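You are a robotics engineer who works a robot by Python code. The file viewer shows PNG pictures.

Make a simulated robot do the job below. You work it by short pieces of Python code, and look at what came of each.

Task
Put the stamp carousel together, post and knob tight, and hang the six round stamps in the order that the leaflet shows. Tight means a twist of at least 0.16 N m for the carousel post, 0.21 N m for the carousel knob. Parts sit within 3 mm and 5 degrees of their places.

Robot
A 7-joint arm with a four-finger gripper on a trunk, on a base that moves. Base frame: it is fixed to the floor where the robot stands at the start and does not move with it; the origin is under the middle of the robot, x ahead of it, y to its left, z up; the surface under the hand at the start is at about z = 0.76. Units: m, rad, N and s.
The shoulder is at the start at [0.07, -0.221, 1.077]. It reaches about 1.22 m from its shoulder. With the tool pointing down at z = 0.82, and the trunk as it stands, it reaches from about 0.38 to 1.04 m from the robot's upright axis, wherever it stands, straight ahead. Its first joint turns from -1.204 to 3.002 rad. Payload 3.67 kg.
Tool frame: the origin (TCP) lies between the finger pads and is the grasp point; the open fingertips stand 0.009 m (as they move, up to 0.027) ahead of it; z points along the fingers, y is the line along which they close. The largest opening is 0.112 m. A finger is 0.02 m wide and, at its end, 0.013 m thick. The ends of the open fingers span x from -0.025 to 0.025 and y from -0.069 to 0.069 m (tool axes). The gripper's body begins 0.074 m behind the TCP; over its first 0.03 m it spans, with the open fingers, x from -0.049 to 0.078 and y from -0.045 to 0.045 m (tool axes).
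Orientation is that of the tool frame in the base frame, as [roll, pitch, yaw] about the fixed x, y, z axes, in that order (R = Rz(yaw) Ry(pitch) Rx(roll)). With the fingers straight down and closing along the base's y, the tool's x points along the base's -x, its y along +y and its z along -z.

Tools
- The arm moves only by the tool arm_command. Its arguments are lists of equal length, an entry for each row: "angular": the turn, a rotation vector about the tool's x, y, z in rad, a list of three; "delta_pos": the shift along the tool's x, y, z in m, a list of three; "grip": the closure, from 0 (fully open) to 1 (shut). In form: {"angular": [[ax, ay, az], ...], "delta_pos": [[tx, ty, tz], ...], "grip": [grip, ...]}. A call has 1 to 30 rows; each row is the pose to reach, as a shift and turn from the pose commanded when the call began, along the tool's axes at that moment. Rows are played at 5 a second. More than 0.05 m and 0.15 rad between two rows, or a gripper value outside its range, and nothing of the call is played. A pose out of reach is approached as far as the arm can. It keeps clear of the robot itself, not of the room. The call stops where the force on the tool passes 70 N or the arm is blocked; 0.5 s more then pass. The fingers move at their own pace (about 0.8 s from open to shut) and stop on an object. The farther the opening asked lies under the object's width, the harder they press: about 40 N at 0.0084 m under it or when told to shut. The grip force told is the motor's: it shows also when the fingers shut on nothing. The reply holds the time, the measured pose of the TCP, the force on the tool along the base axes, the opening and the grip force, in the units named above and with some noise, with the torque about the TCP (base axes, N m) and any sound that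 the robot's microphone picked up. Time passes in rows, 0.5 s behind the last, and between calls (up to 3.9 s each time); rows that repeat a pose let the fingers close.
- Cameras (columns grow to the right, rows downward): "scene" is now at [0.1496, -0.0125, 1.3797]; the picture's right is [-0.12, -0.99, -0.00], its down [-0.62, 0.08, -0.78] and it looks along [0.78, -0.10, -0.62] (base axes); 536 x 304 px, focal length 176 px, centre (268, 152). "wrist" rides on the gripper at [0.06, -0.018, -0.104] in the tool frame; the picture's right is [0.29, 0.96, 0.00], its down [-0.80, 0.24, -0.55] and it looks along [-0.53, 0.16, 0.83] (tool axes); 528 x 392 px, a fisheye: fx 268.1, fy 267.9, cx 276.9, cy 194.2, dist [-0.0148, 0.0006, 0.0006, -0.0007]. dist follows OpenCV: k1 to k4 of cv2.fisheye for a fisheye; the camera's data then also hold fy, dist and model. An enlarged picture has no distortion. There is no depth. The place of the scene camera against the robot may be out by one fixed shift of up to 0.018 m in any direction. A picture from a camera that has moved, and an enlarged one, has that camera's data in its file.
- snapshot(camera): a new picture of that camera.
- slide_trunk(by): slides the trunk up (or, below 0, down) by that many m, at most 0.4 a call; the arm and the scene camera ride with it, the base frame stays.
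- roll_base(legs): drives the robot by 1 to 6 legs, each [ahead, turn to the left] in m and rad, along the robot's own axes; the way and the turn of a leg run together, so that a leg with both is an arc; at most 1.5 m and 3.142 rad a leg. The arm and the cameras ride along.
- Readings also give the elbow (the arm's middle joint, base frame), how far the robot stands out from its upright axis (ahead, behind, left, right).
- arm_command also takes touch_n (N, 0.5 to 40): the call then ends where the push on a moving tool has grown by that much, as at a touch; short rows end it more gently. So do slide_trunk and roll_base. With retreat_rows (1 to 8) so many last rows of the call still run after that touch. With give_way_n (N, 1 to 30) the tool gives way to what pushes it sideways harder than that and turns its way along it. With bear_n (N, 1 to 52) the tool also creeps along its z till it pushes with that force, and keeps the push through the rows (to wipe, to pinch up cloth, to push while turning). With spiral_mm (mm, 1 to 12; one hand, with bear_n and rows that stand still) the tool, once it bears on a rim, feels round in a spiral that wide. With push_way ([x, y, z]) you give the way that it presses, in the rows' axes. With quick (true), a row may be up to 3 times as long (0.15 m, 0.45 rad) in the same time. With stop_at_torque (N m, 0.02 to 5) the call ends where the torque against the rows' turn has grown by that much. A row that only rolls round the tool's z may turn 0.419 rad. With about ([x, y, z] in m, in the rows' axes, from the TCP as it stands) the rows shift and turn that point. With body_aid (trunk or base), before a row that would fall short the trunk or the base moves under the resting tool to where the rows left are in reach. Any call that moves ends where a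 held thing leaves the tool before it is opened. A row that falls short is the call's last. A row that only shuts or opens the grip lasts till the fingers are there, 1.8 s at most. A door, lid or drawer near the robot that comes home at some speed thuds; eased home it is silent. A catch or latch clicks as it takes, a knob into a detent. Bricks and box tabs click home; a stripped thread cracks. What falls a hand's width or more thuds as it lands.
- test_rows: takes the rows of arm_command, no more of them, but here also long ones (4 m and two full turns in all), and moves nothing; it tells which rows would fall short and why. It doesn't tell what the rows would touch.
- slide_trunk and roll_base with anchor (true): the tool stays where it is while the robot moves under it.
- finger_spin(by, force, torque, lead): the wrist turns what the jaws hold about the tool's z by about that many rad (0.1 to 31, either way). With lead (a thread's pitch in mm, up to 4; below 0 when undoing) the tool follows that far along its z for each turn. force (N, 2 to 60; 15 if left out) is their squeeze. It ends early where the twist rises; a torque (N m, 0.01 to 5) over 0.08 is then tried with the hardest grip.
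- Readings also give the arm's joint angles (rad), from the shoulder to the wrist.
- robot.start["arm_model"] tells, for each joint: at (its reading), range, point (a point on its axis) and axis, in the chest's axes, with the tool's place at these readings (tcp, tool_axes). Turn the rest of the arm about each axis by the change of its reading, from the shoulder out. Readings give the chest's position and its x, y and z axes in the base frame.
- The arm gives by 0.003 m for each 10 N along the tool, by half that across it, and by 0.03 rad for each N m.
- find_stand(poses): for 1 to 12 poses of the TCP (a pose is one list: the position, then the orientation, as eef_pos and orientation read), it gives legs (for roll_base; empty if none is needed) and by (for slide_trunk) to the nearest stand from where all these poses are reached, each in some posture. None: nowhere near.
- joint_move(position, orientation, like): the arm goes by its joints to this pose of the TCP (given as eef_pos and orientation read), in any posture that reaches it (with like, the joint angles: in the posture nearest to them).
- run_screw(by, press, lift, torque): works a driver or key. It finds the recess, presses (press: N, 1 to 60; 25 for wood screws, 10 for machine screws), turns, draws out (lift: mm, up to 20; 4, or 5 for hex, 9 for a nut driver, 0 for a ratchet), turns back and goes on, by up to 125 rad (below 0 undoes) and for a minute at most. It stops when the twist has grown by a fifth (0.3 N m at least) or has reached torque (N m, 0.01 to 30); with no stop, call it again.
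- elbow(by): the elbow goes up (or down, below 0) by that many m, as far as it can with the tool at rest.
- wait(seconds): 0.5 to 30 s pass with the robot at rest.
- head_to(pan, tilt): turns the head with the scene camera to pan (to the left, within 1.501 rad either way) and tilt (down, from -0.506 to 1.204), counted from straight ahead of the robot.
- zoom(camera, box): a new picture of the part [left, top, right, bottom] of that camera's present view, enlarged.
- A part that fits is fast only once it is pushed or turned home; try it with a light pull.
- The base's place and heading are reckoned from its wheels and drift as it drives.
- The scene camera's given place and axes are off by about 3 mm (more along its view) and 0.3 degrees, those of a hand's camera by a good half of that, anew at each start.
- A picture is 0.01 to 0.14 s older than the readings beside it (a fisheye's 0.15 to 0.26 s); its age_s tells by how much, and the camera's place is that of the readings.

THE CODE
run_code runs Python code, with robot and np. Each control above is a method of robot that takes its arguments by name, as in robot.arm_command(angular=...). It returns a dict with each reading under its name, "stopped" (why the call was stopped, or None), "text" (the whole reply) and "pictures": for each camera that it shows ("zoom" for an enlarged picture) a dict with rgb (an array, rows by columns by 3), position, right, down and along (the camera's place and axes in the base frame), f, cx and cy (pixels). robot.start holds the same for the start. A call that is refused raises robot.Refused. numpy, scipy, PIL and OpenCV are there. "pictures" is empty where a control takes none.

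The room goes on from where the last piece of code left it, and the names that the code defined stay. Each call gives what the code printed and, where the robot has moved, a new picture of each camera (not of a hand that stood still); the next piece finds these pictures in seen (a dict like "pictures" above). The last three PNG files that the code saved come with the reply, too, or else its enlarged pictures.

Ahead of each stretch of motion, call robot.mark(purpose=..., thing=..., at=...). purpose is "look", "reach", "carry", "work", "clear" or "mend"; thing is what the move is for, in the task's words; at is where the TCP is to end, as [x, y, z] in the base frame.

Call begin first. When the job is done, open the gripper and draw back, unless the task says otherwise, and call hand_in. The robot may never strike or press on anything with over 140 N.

Request:
begin()

```text
The code runs in /workdir/runs/start0.
time_s: 0.0
eef_pos: [0.6303, -0.087, 1.0609]
orientation: [3.14, 0.001, 3.14]
wrist_force: [-1.5, 0.4, -0.6]
wrist_torque: [0.02, -0.04, 0.02]
grip_width: 0.112
grasp_force: 0.0
joint angles: [2.827, 0.037, 0.305, 1.979, -0.164, -0.878, 0.386]
elbow: [0.2628, -0.2299, 1.5597]
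trunk travel left (down, up): [-0.525, 0.315]
robot x, y, heading: [-0.0016, -0.0017, -0.004]
stands out: [0.696, 0.28, 0.3, 0.304]
chest position: [-0.0004, -0.0009, 1.0772]
chest axes: [[1.0, 0.0, -0.0001], [0.0, 1.0, 0.0002], [0.0001, -0.0002, 1.0]]
head pan, tilt: [-0.122, 0.67]
at 0 s; pictures: scene, wrist
```

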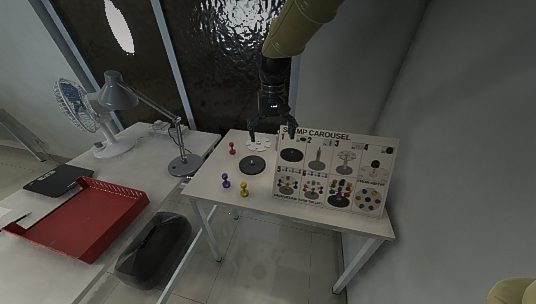

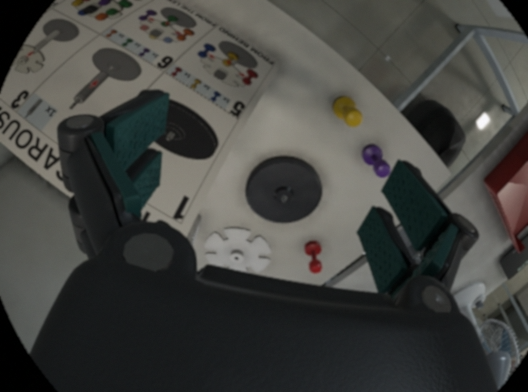

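```python
from PIL import Image
print(robot.start.keys())
print(robot.start['arm_model'])
def save(p,name):
    Image.fromarray(np.asarray(p['rgb']).astype(np.uint8)).save(name)
r=robot.zoom(camera='scene',box=[268,118,408,222])
print(r['text']); p=r['pictures']['zoom']; print({k:(v if k!='rgb' else v.shape) for k,v in p.items()})
save(p,'z1.png')
r=robot.zoom(camera='scene',box=[190,110,310,210])
save(r['pictures']['zoom'],'z2.png')
```

```text
dict_keys(['stopped', 'text', 'time_s', 'eef_pos', 'orientation', 'wrist_force', 'wrist_torque', 'grip_width', 'grasp_force', 'joint angles', 'elbow', 'trunk travel left (down, up)', 'robot x, y, heading', 'stands out', 'chest position', 'chest axes', 'head pan, tilt', 'pictures', 'arm_model'])
{'at': [2.82761, 0.03665, 0.30526, 1.97955, -0.16458, -0.87808, 0.38607], 'range': [[-1.15192, 2.96706], [-0.40143, 2.56563], [-2.56563, 2.56563], [0.03491, 2.51327], [-2.86234, 2.86234], [-2.00713, 2.00713], [-3.00197, 3.00197]], 'point': [[0.0698, -0.1359, 0.0001], [0.0698, -0.2212, 0.0001], [0.118, -0.2269, 0.1484], [0.2636, -0.2292, 0.484], [0.3967, -0.1815, 0.4137], [0.6293, -0.0869, 0.2053], [0.6294, -0.0869, 0.1503]], 'axis': [[0.0, -1.0, 0.0002], [0.9511, -0.0001, -0.3088], [0.3086, -0.0365, 0.9505], [-0.275, 0.9532, 0.1259], [0.7129, 0.29, -0.6385], [0.377, -0.9262, 0.0002], [0.0002, -0.0001, -1.0]], 'slides': [False, False, False, False, False, False, False], 'tcp': [0.6294, -0.0869, -0.0162], 'tool_axes': [[-1.0, -0.0004, -0.0002], [-0.0004, 1.0, -0.0001], [0.0002, -0.0001, -1.0]]}
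2.92 times; it has an f, cx and cy of its own
{'position': array([ 0.1496, -0.0125,  1.3797]), 'right': array([-1.215e-01, -9.926e-01, -2.000e-04]), 'down': array([-0.6168,  0.0756, -0.7835]), 'along': array([ 0.7777, -0.095 , -0.6214]), 'f': 515.7, 'cx': 63.4, 'cy': 99.4, 'age_s': 0.017, 'rgb': (304, 536, 3)}
at 0 s; pictures: z1.png, z2.png
```

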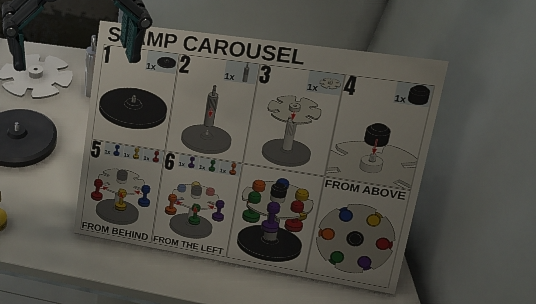

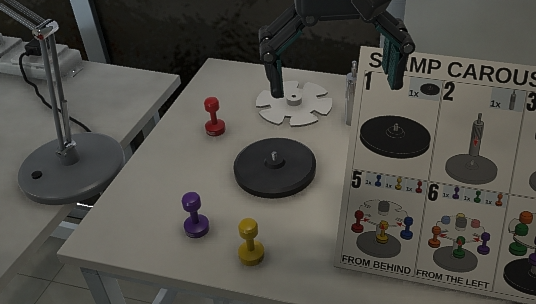

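```python
def zoom(cam,box,name,scale=2):
    r=robot.zoom(camera=cam,box=box); p=r['pictures']['zoom']
    im=Image.fromarray(np.asarray(p['rgb']).astype(np.uint8))
    if scale!=1: im=im.resize((int(im.width*scale),int(im.height*scale)),Image.LANCZOS)
    im.save(name); return p
zoom('scene',[272,128,344,178],'a.png')
zoom('scene',[330,134,402,186],'b.png')
zoom('scene',[270,166,335,206],'c.png')
```

```text
at 0 s; pictures: a.png, b.png, c.png
```

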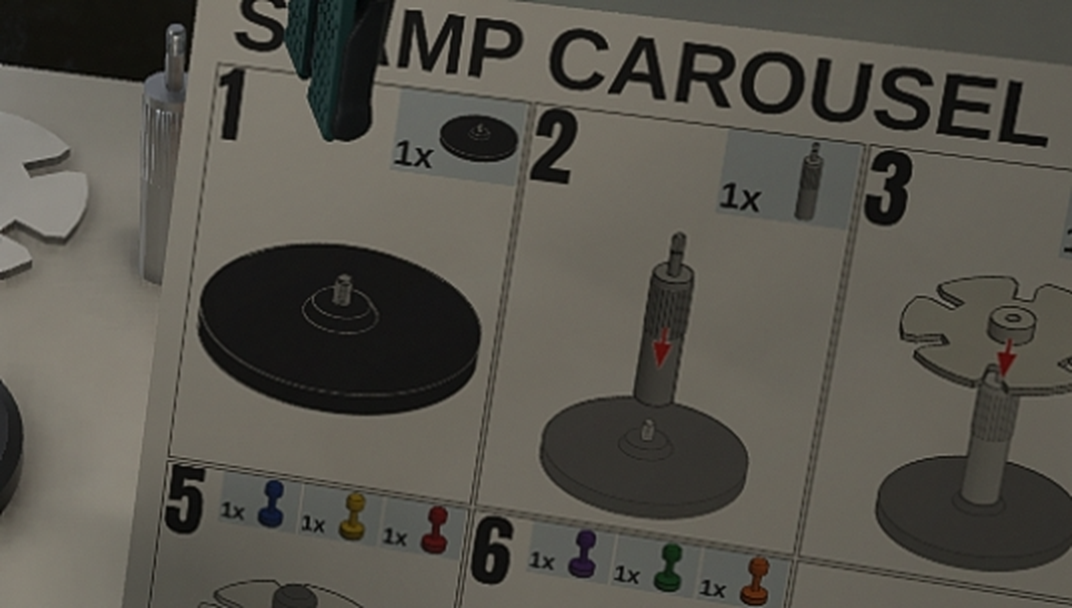

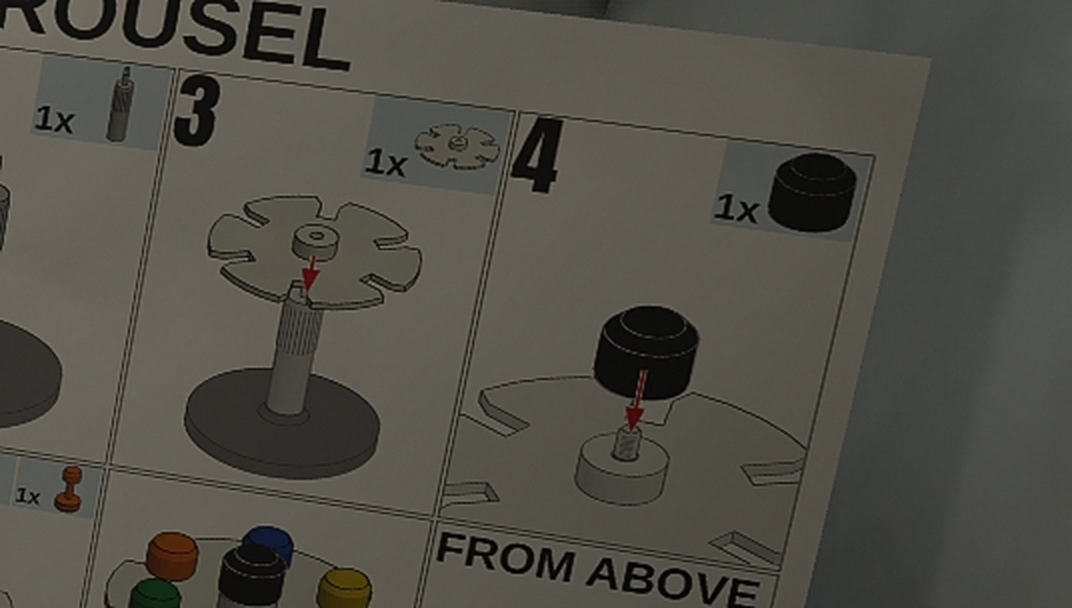

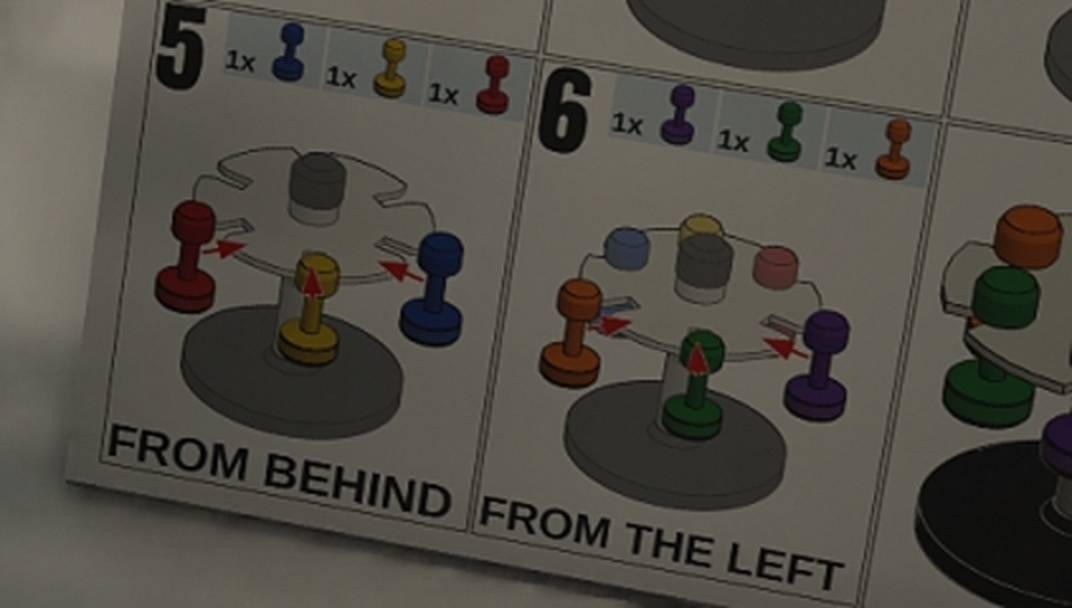

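```python
zoom('scene',[322,174,396,218],'a.png')
zoom('wrist',[0,0,280,210],'b.png')
zoom('wrist',[180,80,440,300],'c.png')
```

```text
at 0 s; pictures: a.png, b.png, c.png
```

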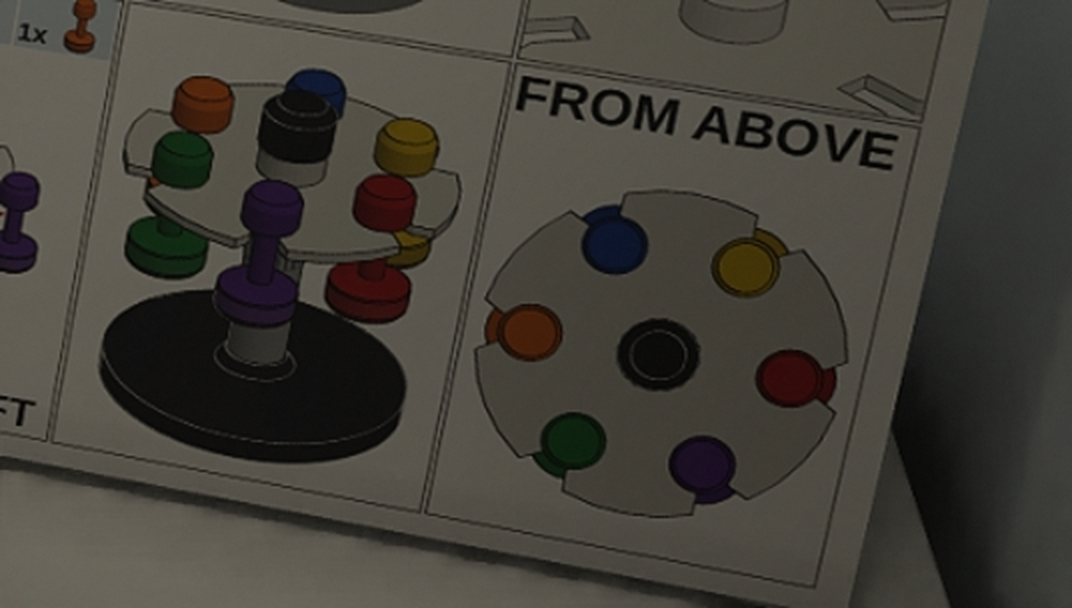

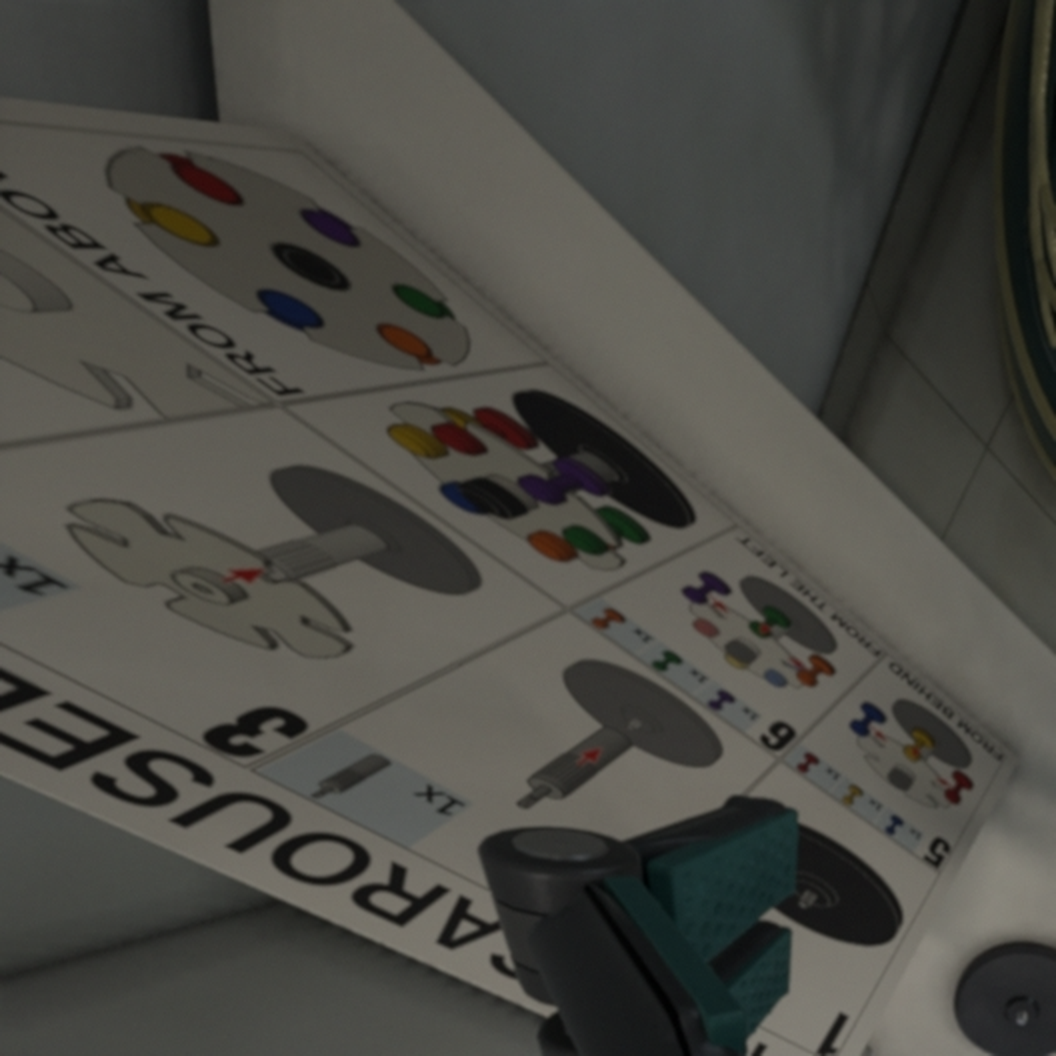

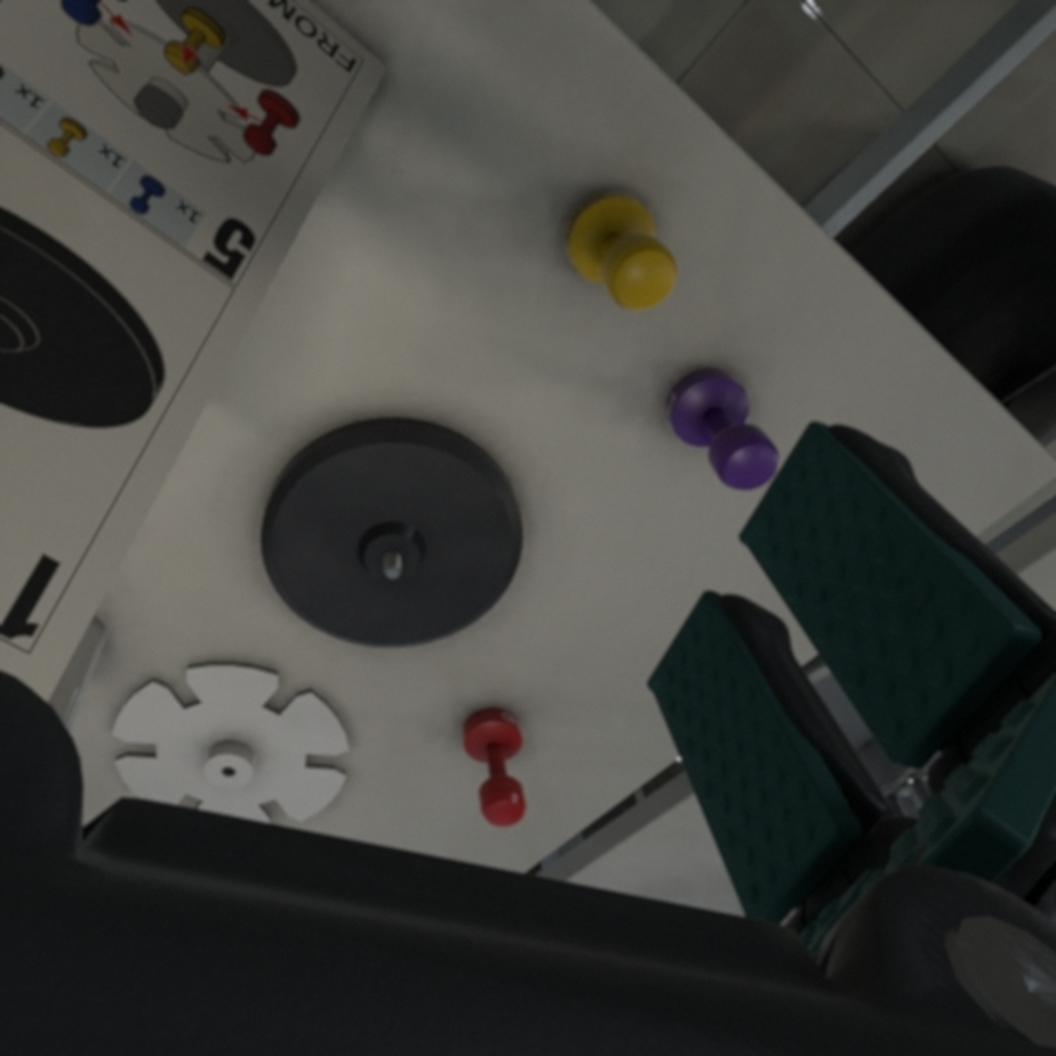

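```python
import cv2
from scipy.spatial.transform import Rotation as Rot
np.set_printoptions(precision=4,suppress=True,linewidth=150)
def ray(p,u,v):
    if p.get('model','')=='fisheye' or ('dist' in p and p['dist'] is not None and np.any(p['dist'])):
        K=np.array([[p['f'],0,p['cx']],[0,p.get('fy',p['f']),p['cy']],[0,0,1.]])
        x,y=cv2.fisheye.undistortPoints(np.array([[[u,v]]],float),K,np.array(p['dist'],float))[0,0]
    else:
        x=(u-p['cx'])/p['f']; y=(v-p['cy'])/p['f']
    d=x*np.array(p['right'])+y*np.array(p['down'])+np.array(p['along'])
    return np.array(p['position'],float),d/np.linalg.norm(d)
def onz(p,u,v,z):
    o,d=ray(p,u,v); return o+d*(z-o[2])/d[2]
def tri(*rays):
    A=np.zeros((3,3));b=np.zeros(3)
    for o,d in rays:
        M=np.eye(3)-np.outer(d,d);A+=M;b+=M@o
    X=np.linalg.solve(A,b)
    return X,[float(np.linalg.norm(np.cross(X-o,d))) for o,d in rays]
def proj(p,X):
    X=np.atleast_2d(X)-np.array(p['position'])
    c=np.stack([X@np.array(p['right']),X@np.array(p['down']),X@np.array(p['along'])],1)
    if 'dist' in p and p['dist'] is not None and np.any(p['dist']):
        r=np.hypot(c[:,0],c[:,1]); th=np.arctan2(r,c[:,2]); k=p['dist']
        td=th*(1+k[0]*th**2+k[1]*th**4+k[2]*th**6+k[3]*th**8)
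        return np.stack([p['cx']+p['f']*td*c[:,0]/r,p['cy']+p.get('fy',p['f'])*td*c[:,1]/r],1)
    return np.stack([p['cx']+p['f']*c[:,0]/c[:,2],p['cy']+p['f']*c[:,1]/c[:,2]],1)
S0=robot.start['pictures']['scene'];W0=robot.start['pictures']['wrist']
print({k:(v if k!='rgb' else v.shape) for k,v in W0.items()})
s1=zoom('scene',[205,122,295,202],'a.png',2)
w1=zoom('wrist',[180,80,440,300],'c.png',2)
print({k:(v if k!='rgb' else v.shape) for k,v in w1.items()})
print({k:(v if k!='rgb' else v.shape) for k,v in s1.items()})
for n,(u,v) in dict(base=(252,166),red=(232,153),purple=(226,186),yellow=(244,193),disc=(259,144),lf_bl=(273,194),lf_br=(381,219),t_nl=(181,192),t_nr=(395,238),t_fl=(230,129)).items():
    print(n,onz(S0,u,v,0.76))
```

```text
{'position': array([ 0.5686, -0.106 ,  1.1648]), 'right': array([-0.2883,  0.9576, -0.0007]), 'down': array([0.7971, 0.2405, 0.5538]), 'along': array([ 0.5304,  0.159 , -0.8327]), 'f': 268.1, 'cx': 276.9, 'cy': 194.2, 'fy': 267.9, 'dist': array([-0.0148,  0.0006,  0.0006, -0.0007]), 'model': 'fisheye', 'age_s': 0.242, 'rgb': (392, 528, 3)}
{'position': array([ 0.5686, -0.106 ,  1.1648]), 'right': array([-0.2883,  0.9576, -0.0007]), 'down': array([0.7971, 0.2405, 0.5538]), 'along': array([ 0.5304,  0.159 , -0.8327]), 'f': 452.0, 'cx': 183.6, 'cy': 274.0, 'age_s': 0.242, 'rgb': (528, 528, 3)}
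{'position': array([ 0.1496, -0.0125,  1.3797]), 'right': array([-0.1215, -0.9926, -0.0002]), 'down': array([-0.6168,  0.0756, -0.7835]), 'along': array([ 0.7777, -0.095 , -0.6214]), 'f': 670.4, 'cx': 336.4, 'cy': 114.0, 'age_s': 0.017, 'rgb': (304, 536, 3)}
base [ 0.8203 -0.0116  0.76  ]
red [0.9408 0.0944 0.76  ]
purple [0.7014 0.1126 0.76  ]
yellow [0.6516 0.0319 0.76  ]
disc [ 1.0084 -0.063   0.76  ]
lf_bl [ 0.6308 -0.0931  0.76  ]
lf_br [ 0.4635 -0.4859  0.76  ]
t_nl [0.6908 0.3068 0.76  ]
t_nr [ 0.3901 -0.4897  0.76  ]
t_fl [1.2051 0.1176 0.76  ]
at 0 s; pictures: a.png, c.png
```

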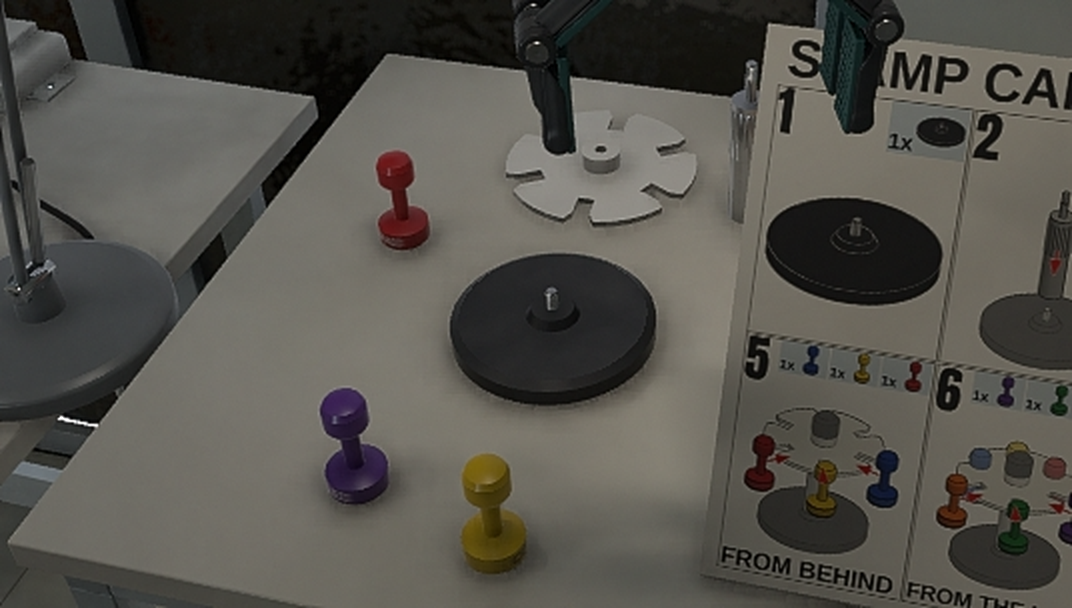

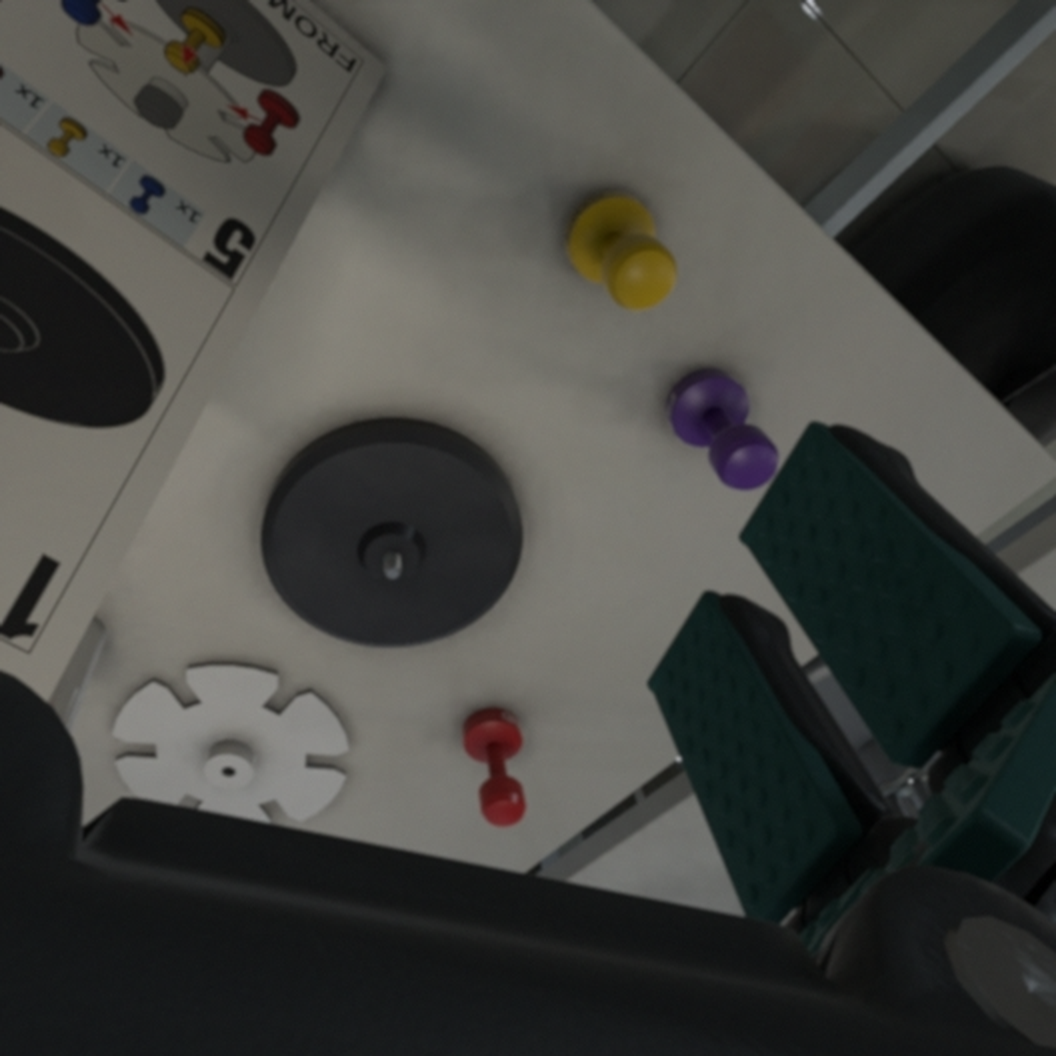

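```python
def R2(p,u,v,s=2): return ray(p,u/s,v/s)
for n,a,b in [('stud',(551,290),(394,572)),('hub',(601,148),(228,771)),('yel',(486,465),(642,277)),('pur',(343,399),(748,461)),('red',(394,158),(504,808)),('lf_bl',(702,575),(385,68)),('lf1',(777,85),(30,652)),('lf5',(743,362),(233,283))]:
    print(n,tri(R2(s1,*a),R2(w1,*b)))
bl=tri(R2(s1,702,575),R2(w1,385,68))[0]; p1=tri(R2(s1,777,85),R2(w1,30,652))[0]
br=onz(S0,381,219,bl[2])
n=np.cross(br-bl,p1-bl);n/=np.linalg.norm(n);print(n)
def onpl(r,P,n):
    o,d=r;return o+d*((P-o)@n)/(d@n)
print('tl',onpl(R2(s1,768,25),bl,n),'tr',onpl(ray(S0,399,139),bl,n),br)
print('post bottom',onz(s1,742/2,218/2,0.76))
```

```text
stud (array([ 0.8104, -0.017 ,  0.8049]), [0.004127211222036104, 0.004127211222036209])
hub (array([ 0.9951, -0.0637,  0.7842]), [0.004533629330134693, 0.004533629330134533])
yel (array([0.6382, 0.0239, 0.8343]), [0.004874616933897056, 0.004874616933897115])
pur (array([0.6975, 0.1032, 0.8315]), [0.006094355179246909, 0.0060943551792468935])
red (array([0.9345, 0.086 , 0.8278]), [0.00600030654977688, 0.006000306549776769])
lf_bl (array([ 0.6047, -0.0864,  0.7694]), [0.002086226899580992, 0.002086226899581012])
lf1 (array([ 0.7054, -0.1353,  1.0211]), [0.002631162389341591, 0.0026311623893416334])
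lf5 (array([ 0.6721, -0.1188,  0.8637]), [0.0035551062552679406, 0.003555106255267997])
[-0.857   0.3188  0.4047]
tl [ 0.7199 -0.1295  1.0472] tr [ 0.5806 -0.5051  1.0482] [ 0.4588 -0.4787  0.7694]
post bottom [ 0.9308 -0.1603  0.76  ]
at 0 s; pictures: none, as the robot has not moved
```

```python
from scipy.spatial.transform import Slerp
last=robot.start
LOG=[]
def Rof(r): return Rot.from_euler('xyz',r['orientation']).as_matrix()
def Rdown(yaw): return Rot.from_euler('xyz',[np.pi,0,yaw]).as_matrix()
def show(r):
    print('t',r.get('time_s'),'pos',r.get('eef_pos'),'ori',r.get('orientation'),'F',r.get('wrist_force'),'T',r.get('wrist_torque'),'w',r.get('grip_width'),'gf',r.get('grasp_force'),'stopped',r.get('stopped'))
r=robot.snapshot(camera='wrist'); print(r.keys()); print(r['text'])
def rows_for(poses,p0,R0):
    ang=[Rot.from_matrix(R0.T@R).as_rotvec().tolist() for p,R,g in poses]
    dp=[(R0.T@(np.array(p)-p0)).tolist() for p,R,g in poses]
    return dict(angular=ang,delta_pos=dp,grip=[float(np.clip(g,0,1)) for p,R,g in poses])
p0=np.array(last['eef_pos']);R0=Rof(last)
t=robot.test_rows(**rows_for([([0.93,-0.16,1.1],Rdown(np.pi/2),0),([0.93,-0.16,0.86],Rdown(np.pi/2),0),([0.995,-0.064,0.79],Rdown(np.pi/2),0)],p0,R0));print(t)
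zoom('scene',[130,150,430,304],'a.png',2)
```

```text
dict_keys(['stopped', 'text', 'taken', 'pictures'])
taken
{'stopped': None, 'text': 'every row is in reach', 'every row is in reach': '', 'pictures': {}}
at 0 s; pictures: scene, wrist, a.png
```

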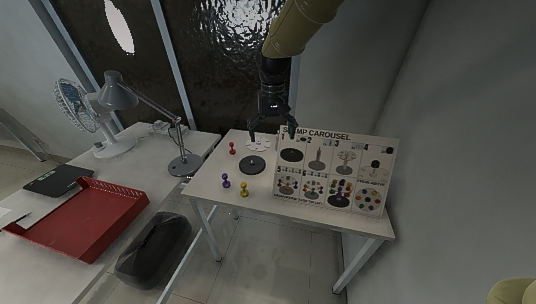

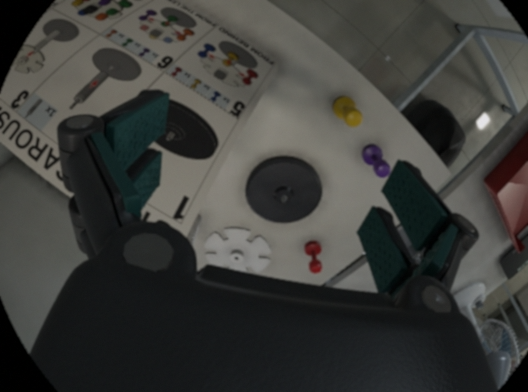

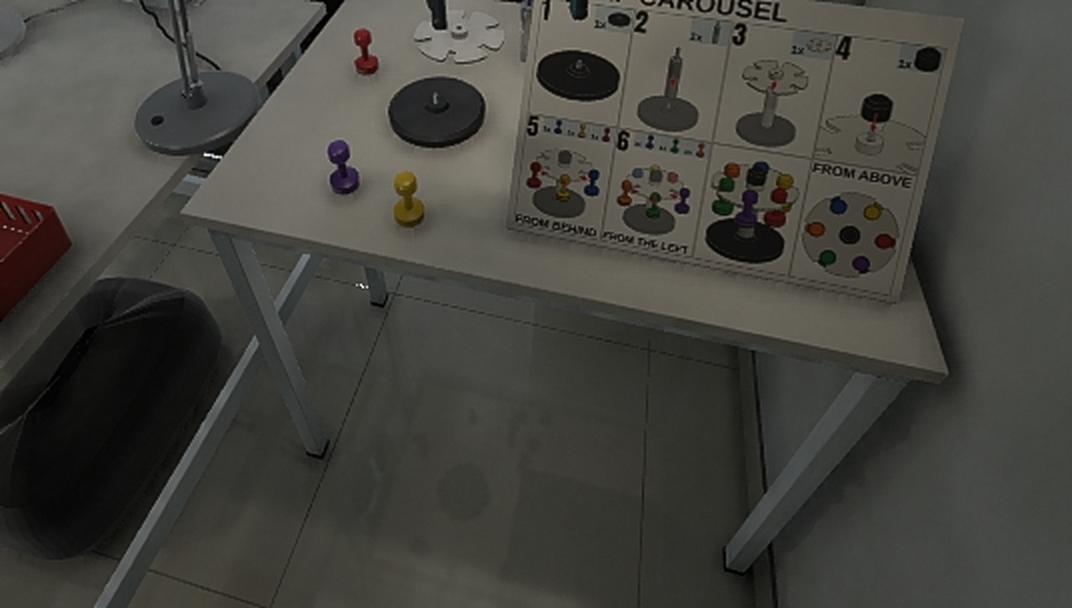

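```python
robot.mark(purpose='reach',thing='carousel post',at=[0.76,-0.087,1.21])
r=robot.slide_trunk(by=0.15); show(r)
r=robot.roll_base(legs=[[0.13,0]]); last=r; print(r['text'])
s2=zoom('scene',[190,140,350,240],'a.png',2)
```

```text
t 2.4 pos [0.6303, -0.0875, 1.2106] ori [3.14, 0.001, 3.14] F [0.0, -0.2, 0.8] T [-0.02, 0.01, -0.03] w 0.112 gf 0.1 stopped None
time_s: 4.2
eef_pos: [0.7603, -0.088, 1.2104]
orientation: [3.14, 0.001, 3.14]
wrist_force: [0.0, 0.3, -0.3]
wrist_torque: [-0.01, -0.03, 0.03]
grip_width: 0.112
grasp_force: 0.1
joint angles: [2.827, 0.037, 0.305, 1.979, -0.164, -0.878, 0.386]
elbow: [0.3942, -0.2317, 1.7108]
trunk travel left (down, up): [-0.676, 0.164]
robot x, y, heading: [0.1314, 0.0027, -0.002]
stands out: [0.696, 0.28, 0.3, 0.304]
chest position: [0.1321, 0.0008, 1.2273]
chest axes: [[1.0, -0.0012, 0.0006], [0.0012, 1.0, 0.0002], [-0.0006, -0.0002, 1.0]]
head pan, tilt: [-0.122, 0.67]
at 4 s; pictures: scene, wrist, a.png
```

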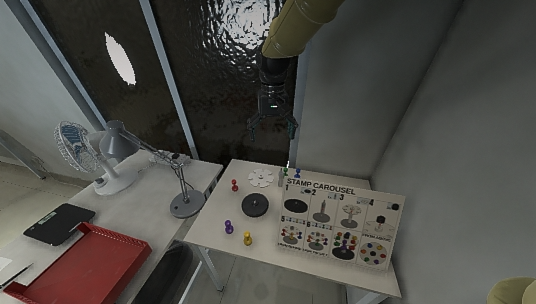

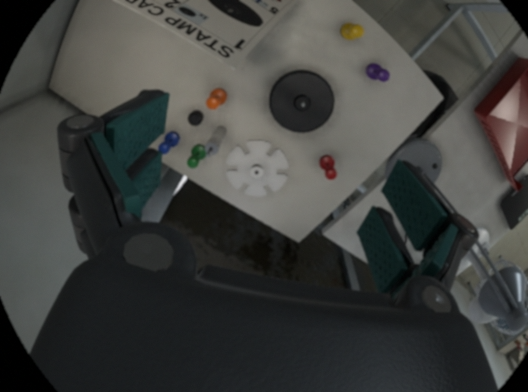

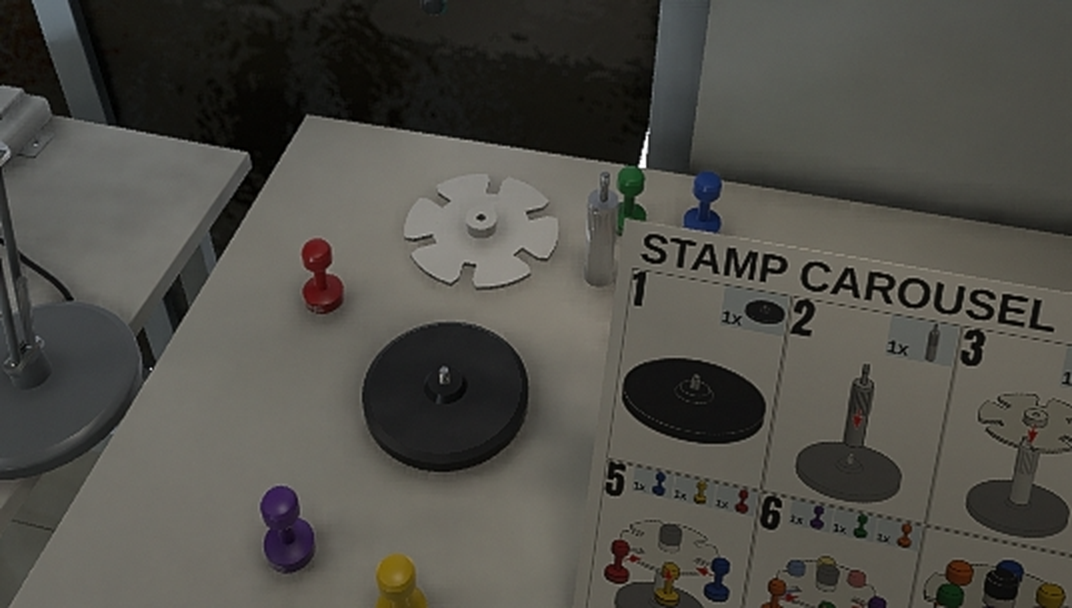

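```python
w2=zoom('wrist',[145,70,300,205],'a.png',2)
w2b=zoom('wrist',[250,10,410,190],'b.png',2)
s2b=zoom('scene',[222,160,312,220],'c.png',2)
print({k:(v if k!='rgb' else v.shape) for k,v in w2.items()})
```

```text
{'position': array([ 0.7003, -0.1047,  1.3144]), 'right': array([-0.2886,  0.9574,  0.0019]), 'down': array([0.7967, 0.239 , 0.5552]), 'along': array([ 0.531 ,  0.1618, -0.8318]), 'f': 773.4, 'cx': 455.5, 'cy': 461.4, 'age_s': 0.221, 'rgb': (528, 528, 3)}
at 4 s; pictures: a.png, b.png, c.png
```

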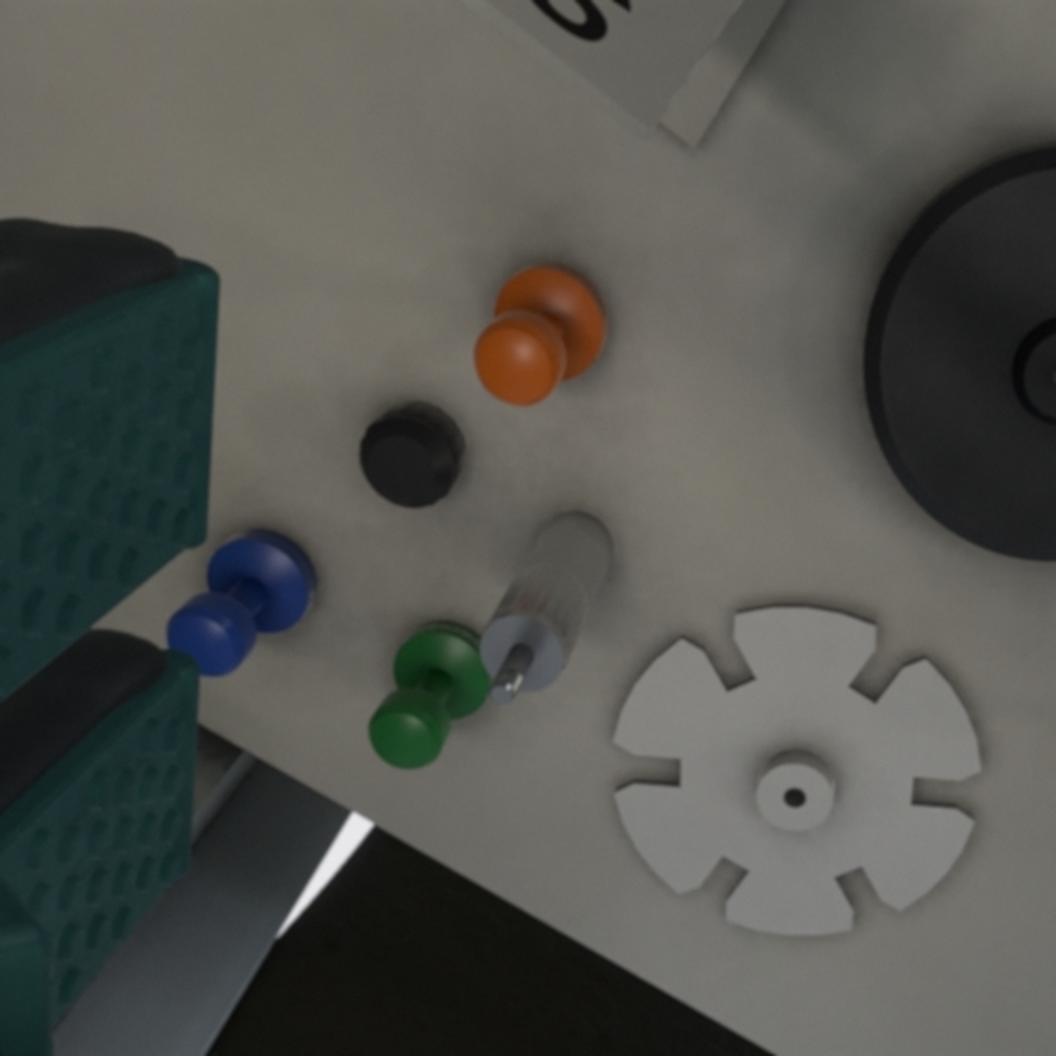

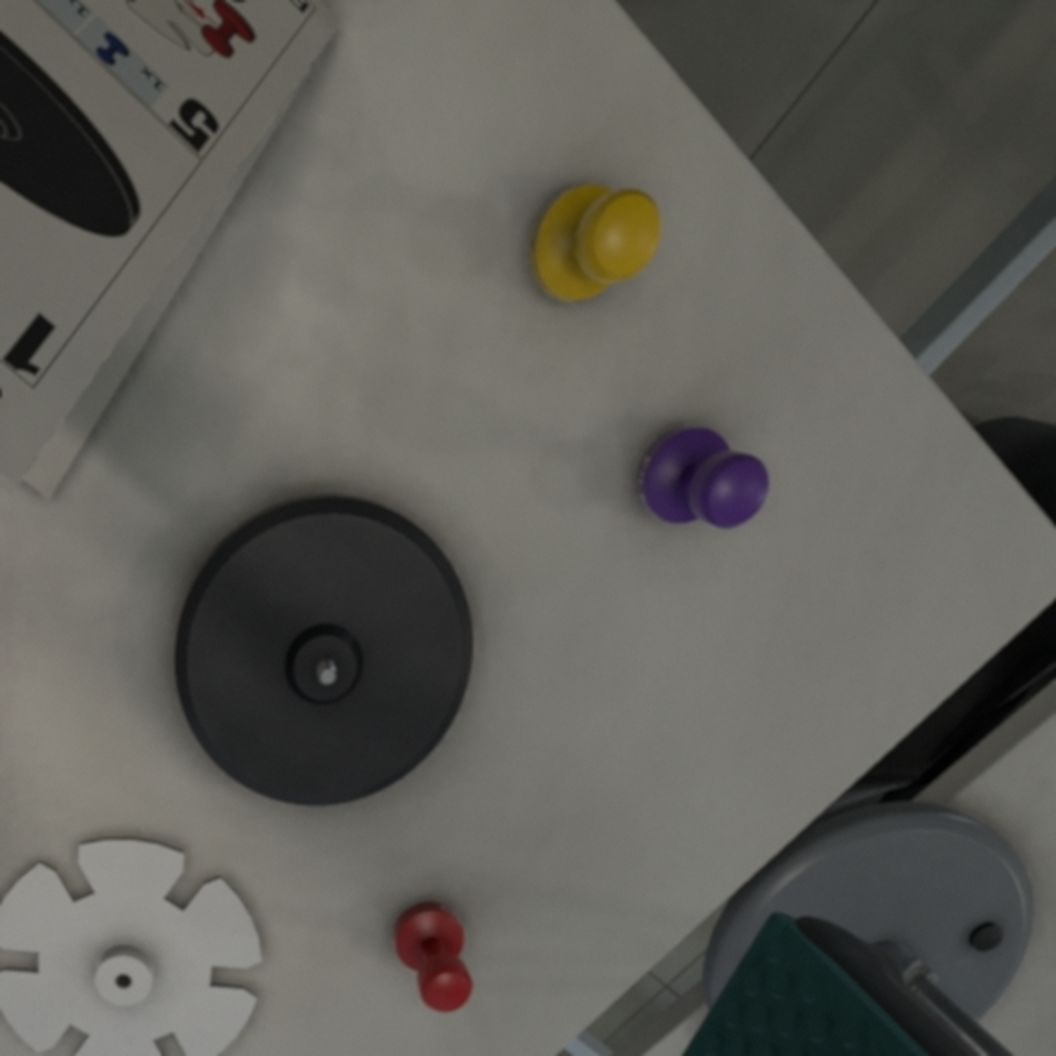

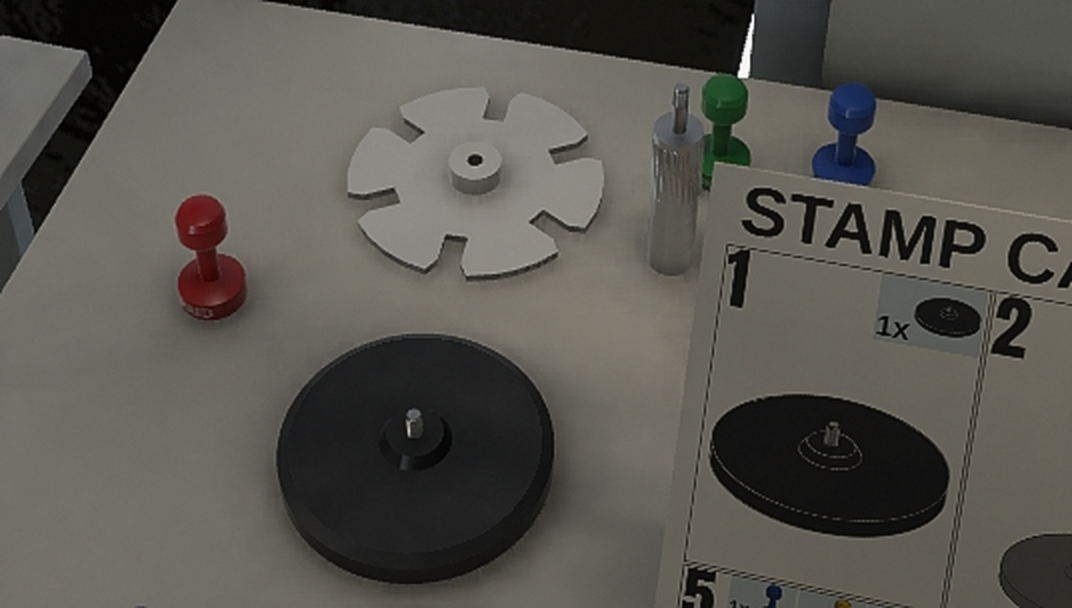

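```python
from scipy.optimize import least_squares
OBS=[]
def ob(p,kind,grp,**pts):
    for n,uv in pts.items(): OBS.append((n,p,kind,grp,np.array(uv,float)/2))
ob(s1,'s',0,stud=(551,290),hub=(601,148))
ob(w1,'w',0,stud=(394,572),hub=(228,771))
# head centres of stamps
ob(s1,'s',0,yel=(486,480),pur=(344,414),red=(395,170))
ob(w1,'w',0,yel=(640,272),pur=(744,456),red=(502,800))
ob(w2,'w',1,hub=(794,797),tip=(504,692),sh=(522,653),grn=(410,727),blu=(211,633),org=(520,357))
ob(w2b,'w',1,hub=(124,981),stud=(328,676),yel=(618,236),pur=(728,489),red=(445,983))
ob(s2b,'s',1,hub=(475,160),stud=(414,414),tip=(681,89),sh=(679,128),grn=(724,99),blu=(852,108),red=(202,222))
ob(s2,'s',1,pur=(280,508),yel=(396,577))
def ba(OBS,verbose=True):
    names=sorted({o[0] for o in OBS if sum(q[0]==o[0] for q in OBS)>1})
    X0=np.array([tri(*[ray(o[1],*o[4]) for o in OBS if o[0]==n])[0] for n in names])
    def corr(p,t,w):
        A=np.array([p['right'],p['down'],p['along']]).T
        q=dict(p);q['position']=np.array(p['position'])+A@t;B=A@Rot.from_rotvec(w).as_matrix()
        q['right'],q['down'],q['along']=B.T;return q
    def f(x):
        X=x[15:].reshape(-1,3);res=[]
        for n,p,k,g,uv in OBS:
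            if n not in names: continue
            q=corr(p,*( (x[0:3],x[3:6]) if k=='s' else (x[6:9],x[9:12])))
            P=X[names.index(n)].copy()
            if g==0: P=P+np.array([x[12]-x[14]*P[1],x[13]+x[14]*P[0],0])
            o,d=ray(q,*uv); res+=list(np.cross(P-o,d)/0.0008)
        res+=list(x[0:3]/0.01)+list(x[3:6]/0.005)+list(x[6:9]/0.0017)+list(x[9:12]/0.003)+list(x[12:14]/0.002)+[x[14]/0.002]
        return np.array(res)
    s=least_squares(f,np.r_[np.zeros(15),X0.ravel()],x_scale=0.001)
    if verbose:
        print('scene',s.x[:6],'wrist',s.x[6:12],'odo',s.x[12:15],'rms',np.sqrt(np.mean(s.fun**2)))
        for n,P in zip(names,s.x[15:].reshape(-1,3)): print(n,P)
    return s.x,dict(zip(names,s.x[15:].reshape(-1,3))),corr
xb,PT,corr=ba(OBS)
cs=lambda p: corr(p,xb[0:3],xb[3:6]); cw=lambda p: corr(p,xb[6:9],xb[9:12])
print('org',onz(cw(w2),260,178.5,PT['red'][2]),'knob',onz(cw(w2),412/2,455/2,0.773),'postbot',onz(cw(w2),577/2,548/2,0.762),onz(cs(s2b),669/2,257/2,0.762))
def wid(p,a,b,z): return np.linalg.norm(onz(p,a[0]/2,a[1]/2,z)-onz(p,b[0]/2,b[1]/2,z))
print('post d',wid(cw(w2),(480,650),(564,655),PT['sh'][2]),'hub d',wid(cw(w2),(756,795),(834,795),0.78),'hole',wid(cw(w2),(784,797),(806,797),0.78),'disc',wid(cw(w2),(613,742),(975,822),0.765),'knob',wid(cw(w2),(360,455),(464,455),0.775),'head',wid(cw(w2),(474,357),(566,357),0.82),'base',wid(cw(w2b),(175,650),(473,650),0.77))
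```

```text
scene [ 0.0074  0.0108  0.0052  0.0025 -0.0029  0.0077] wrist [ 0.0002  0.0003 -0.0002  0.0023 -0.0015 -0.0022] odo [ 0.0004 -0.0011 -0.0017] rms 0.4728576312358015
blu [ 0.9762 -0.276   0.8094]
grn [ 0.9927 -0.2056  0.8096]
hub [ 1.0003 -0.0629  0.7735]
pur [0.6971 0.1058 0.815 ]
red [0.9319 0.0863 0.816 ]
sh [ 0.9303 -0.166   0.8533]
stud [ 0.8139 -0.016   0.7938]
tip [ 0.9311 -0.1658  0.8807]
yel [0.6376 0.0266 0.815 ]
org [ 0.8503 -0.1866  0.816 ] knob [ 0.9072 -0.2247  0.773 ] postbot [ 0.9284 -0.1647  0.762 ] [ 0.9223 -0.1628  0.762 ]
post d 0.026773312899347004 hub d 0.03068732472564307 hole 0.008662451107965109 disc 0.14868273747642213 knob 0.03628808381446105 head 0.028426341182282457 base 0.13637378021267313
at 4 s; pictures: none, as the robot has not moved
```

```python
G=0.0
def path(wps,v=0.04,w=0.12,blend=0.04,p0=None,R0=None,g0=None,ramp=2.5):
    """wps: list of (pos,R,grip); returns smooth rows"""
    p0=np.array(last['eef_pos']) if p0 is None else p0; R0=Rof(last) if R0 is None else R0; g0=G if g0 is None else g0
    P=[p0]+[np.array(a[0],float) for a in wps]; Rs=[R0]+[a[1] for a in wps]; Gs=[g0]+[a[2] for a in wps]
    n=len(P)-1; sl=Slerp(np.arange(n+1),Rot.from_matrix(Rs))
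    L=[np.linalg.norm(P[i+1]-P[i])+1e-9 for i in range(n)]
    ts=np.linspace(0,n,200*n+1)
    def lin(t):
        i=min(int(t),n-1); return P[i]+(P[i+1]-P[i])*(t-i)
    def pos(t):
        for k in range(1,n):
            a=min(0.5,blend/L[k-1]);b=min(0.5,blend/L[k])
            if k-a<t<k+b:
                u=(t-(k-a))/a*0.5 if t<k else 0.5+(t-k)/b*0.5
                return (1-u)**2*lin(k-a)+2*u*(1-u)*P[k]+u*u*lin(k+b)
        return lin(t)
    X=np.array([pos(t) for t in ts]); RR=sl(ts)
    ds=np.maximum(np.linalg.norm(np.diff(X,axis=0),axis=1)/v,(RR[:-1].inv()*RR[1:]).magnitude()/w)+1e-9
    S=np.r_[0,np.cumsum(ds)]
    N=1
    while True:
        sp=np.array([min(1,(i+1)/ramp,(N-i)/(ramp+0.5)) for i in range(N)])
        if sp.sum()>=S[-1]: break
        N+=1
    tt=np.interp(np.cumsum(sp)/sp.sum()*S[-1],S,ts); tt[-1]=n
    return [(pos(t),sl([t])[0].as_matrix(),float(np.interp(t,np.arange(n+1),Gs))) for t in tt]
def play(poses,quiet=False,**kw):
    global last,G
    assert len(poses)<=30,len(poses)
    r=robot.arm_command(**rows_for(poses,np.array(last['eef_pos']),Rof(last)),**kw)
    last=r;G=poses[-1][2];LOG.append(r)
    if not quiet:
        show(r); print('  q',r['joint angles'],'elbow',r['elbow'],{k:v for k,v in r.items() if k not in robot.start})
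    return r
def go(wps,v=0.04,w=0.12,blend=0.04,**kw): return play(path(wps,v,w,blend),**kw)
RP=Rdown(np.pi)
robot.mark(purpose='reach',thing='carousel post',at=[0.930,-0.166,0.855])
r=go([([0.90,-0.15,1.12],RP,0.3),([0.930,-0.166,0.94],RP,0.5)],blend=0.08)
w3=zoom('wrist',[150,40,400,290],'a.png',2)
s3=zoom('scene',[250,135,330,195],'b.png',2)
```

```text
t 6.8 pos [0.9311, -0.1674, 0.9394] ori [3.138, 0.003, -3.141] F [0.6, -0.3, 0.3] T [-0.01, 0.04, 0.01] w 0.0576 gf 0.0 stopped None
  q [2.253, 0.054, 0.161, 1.648, -0.269, -0.632, 0.278] elbow [0.6269, -0.2423, 1.5288] {"joints allow a turn about the tool's z of": [2.269, -3.84]}
at 7 s; pictures: scene, wrist, a.png, b.png
```

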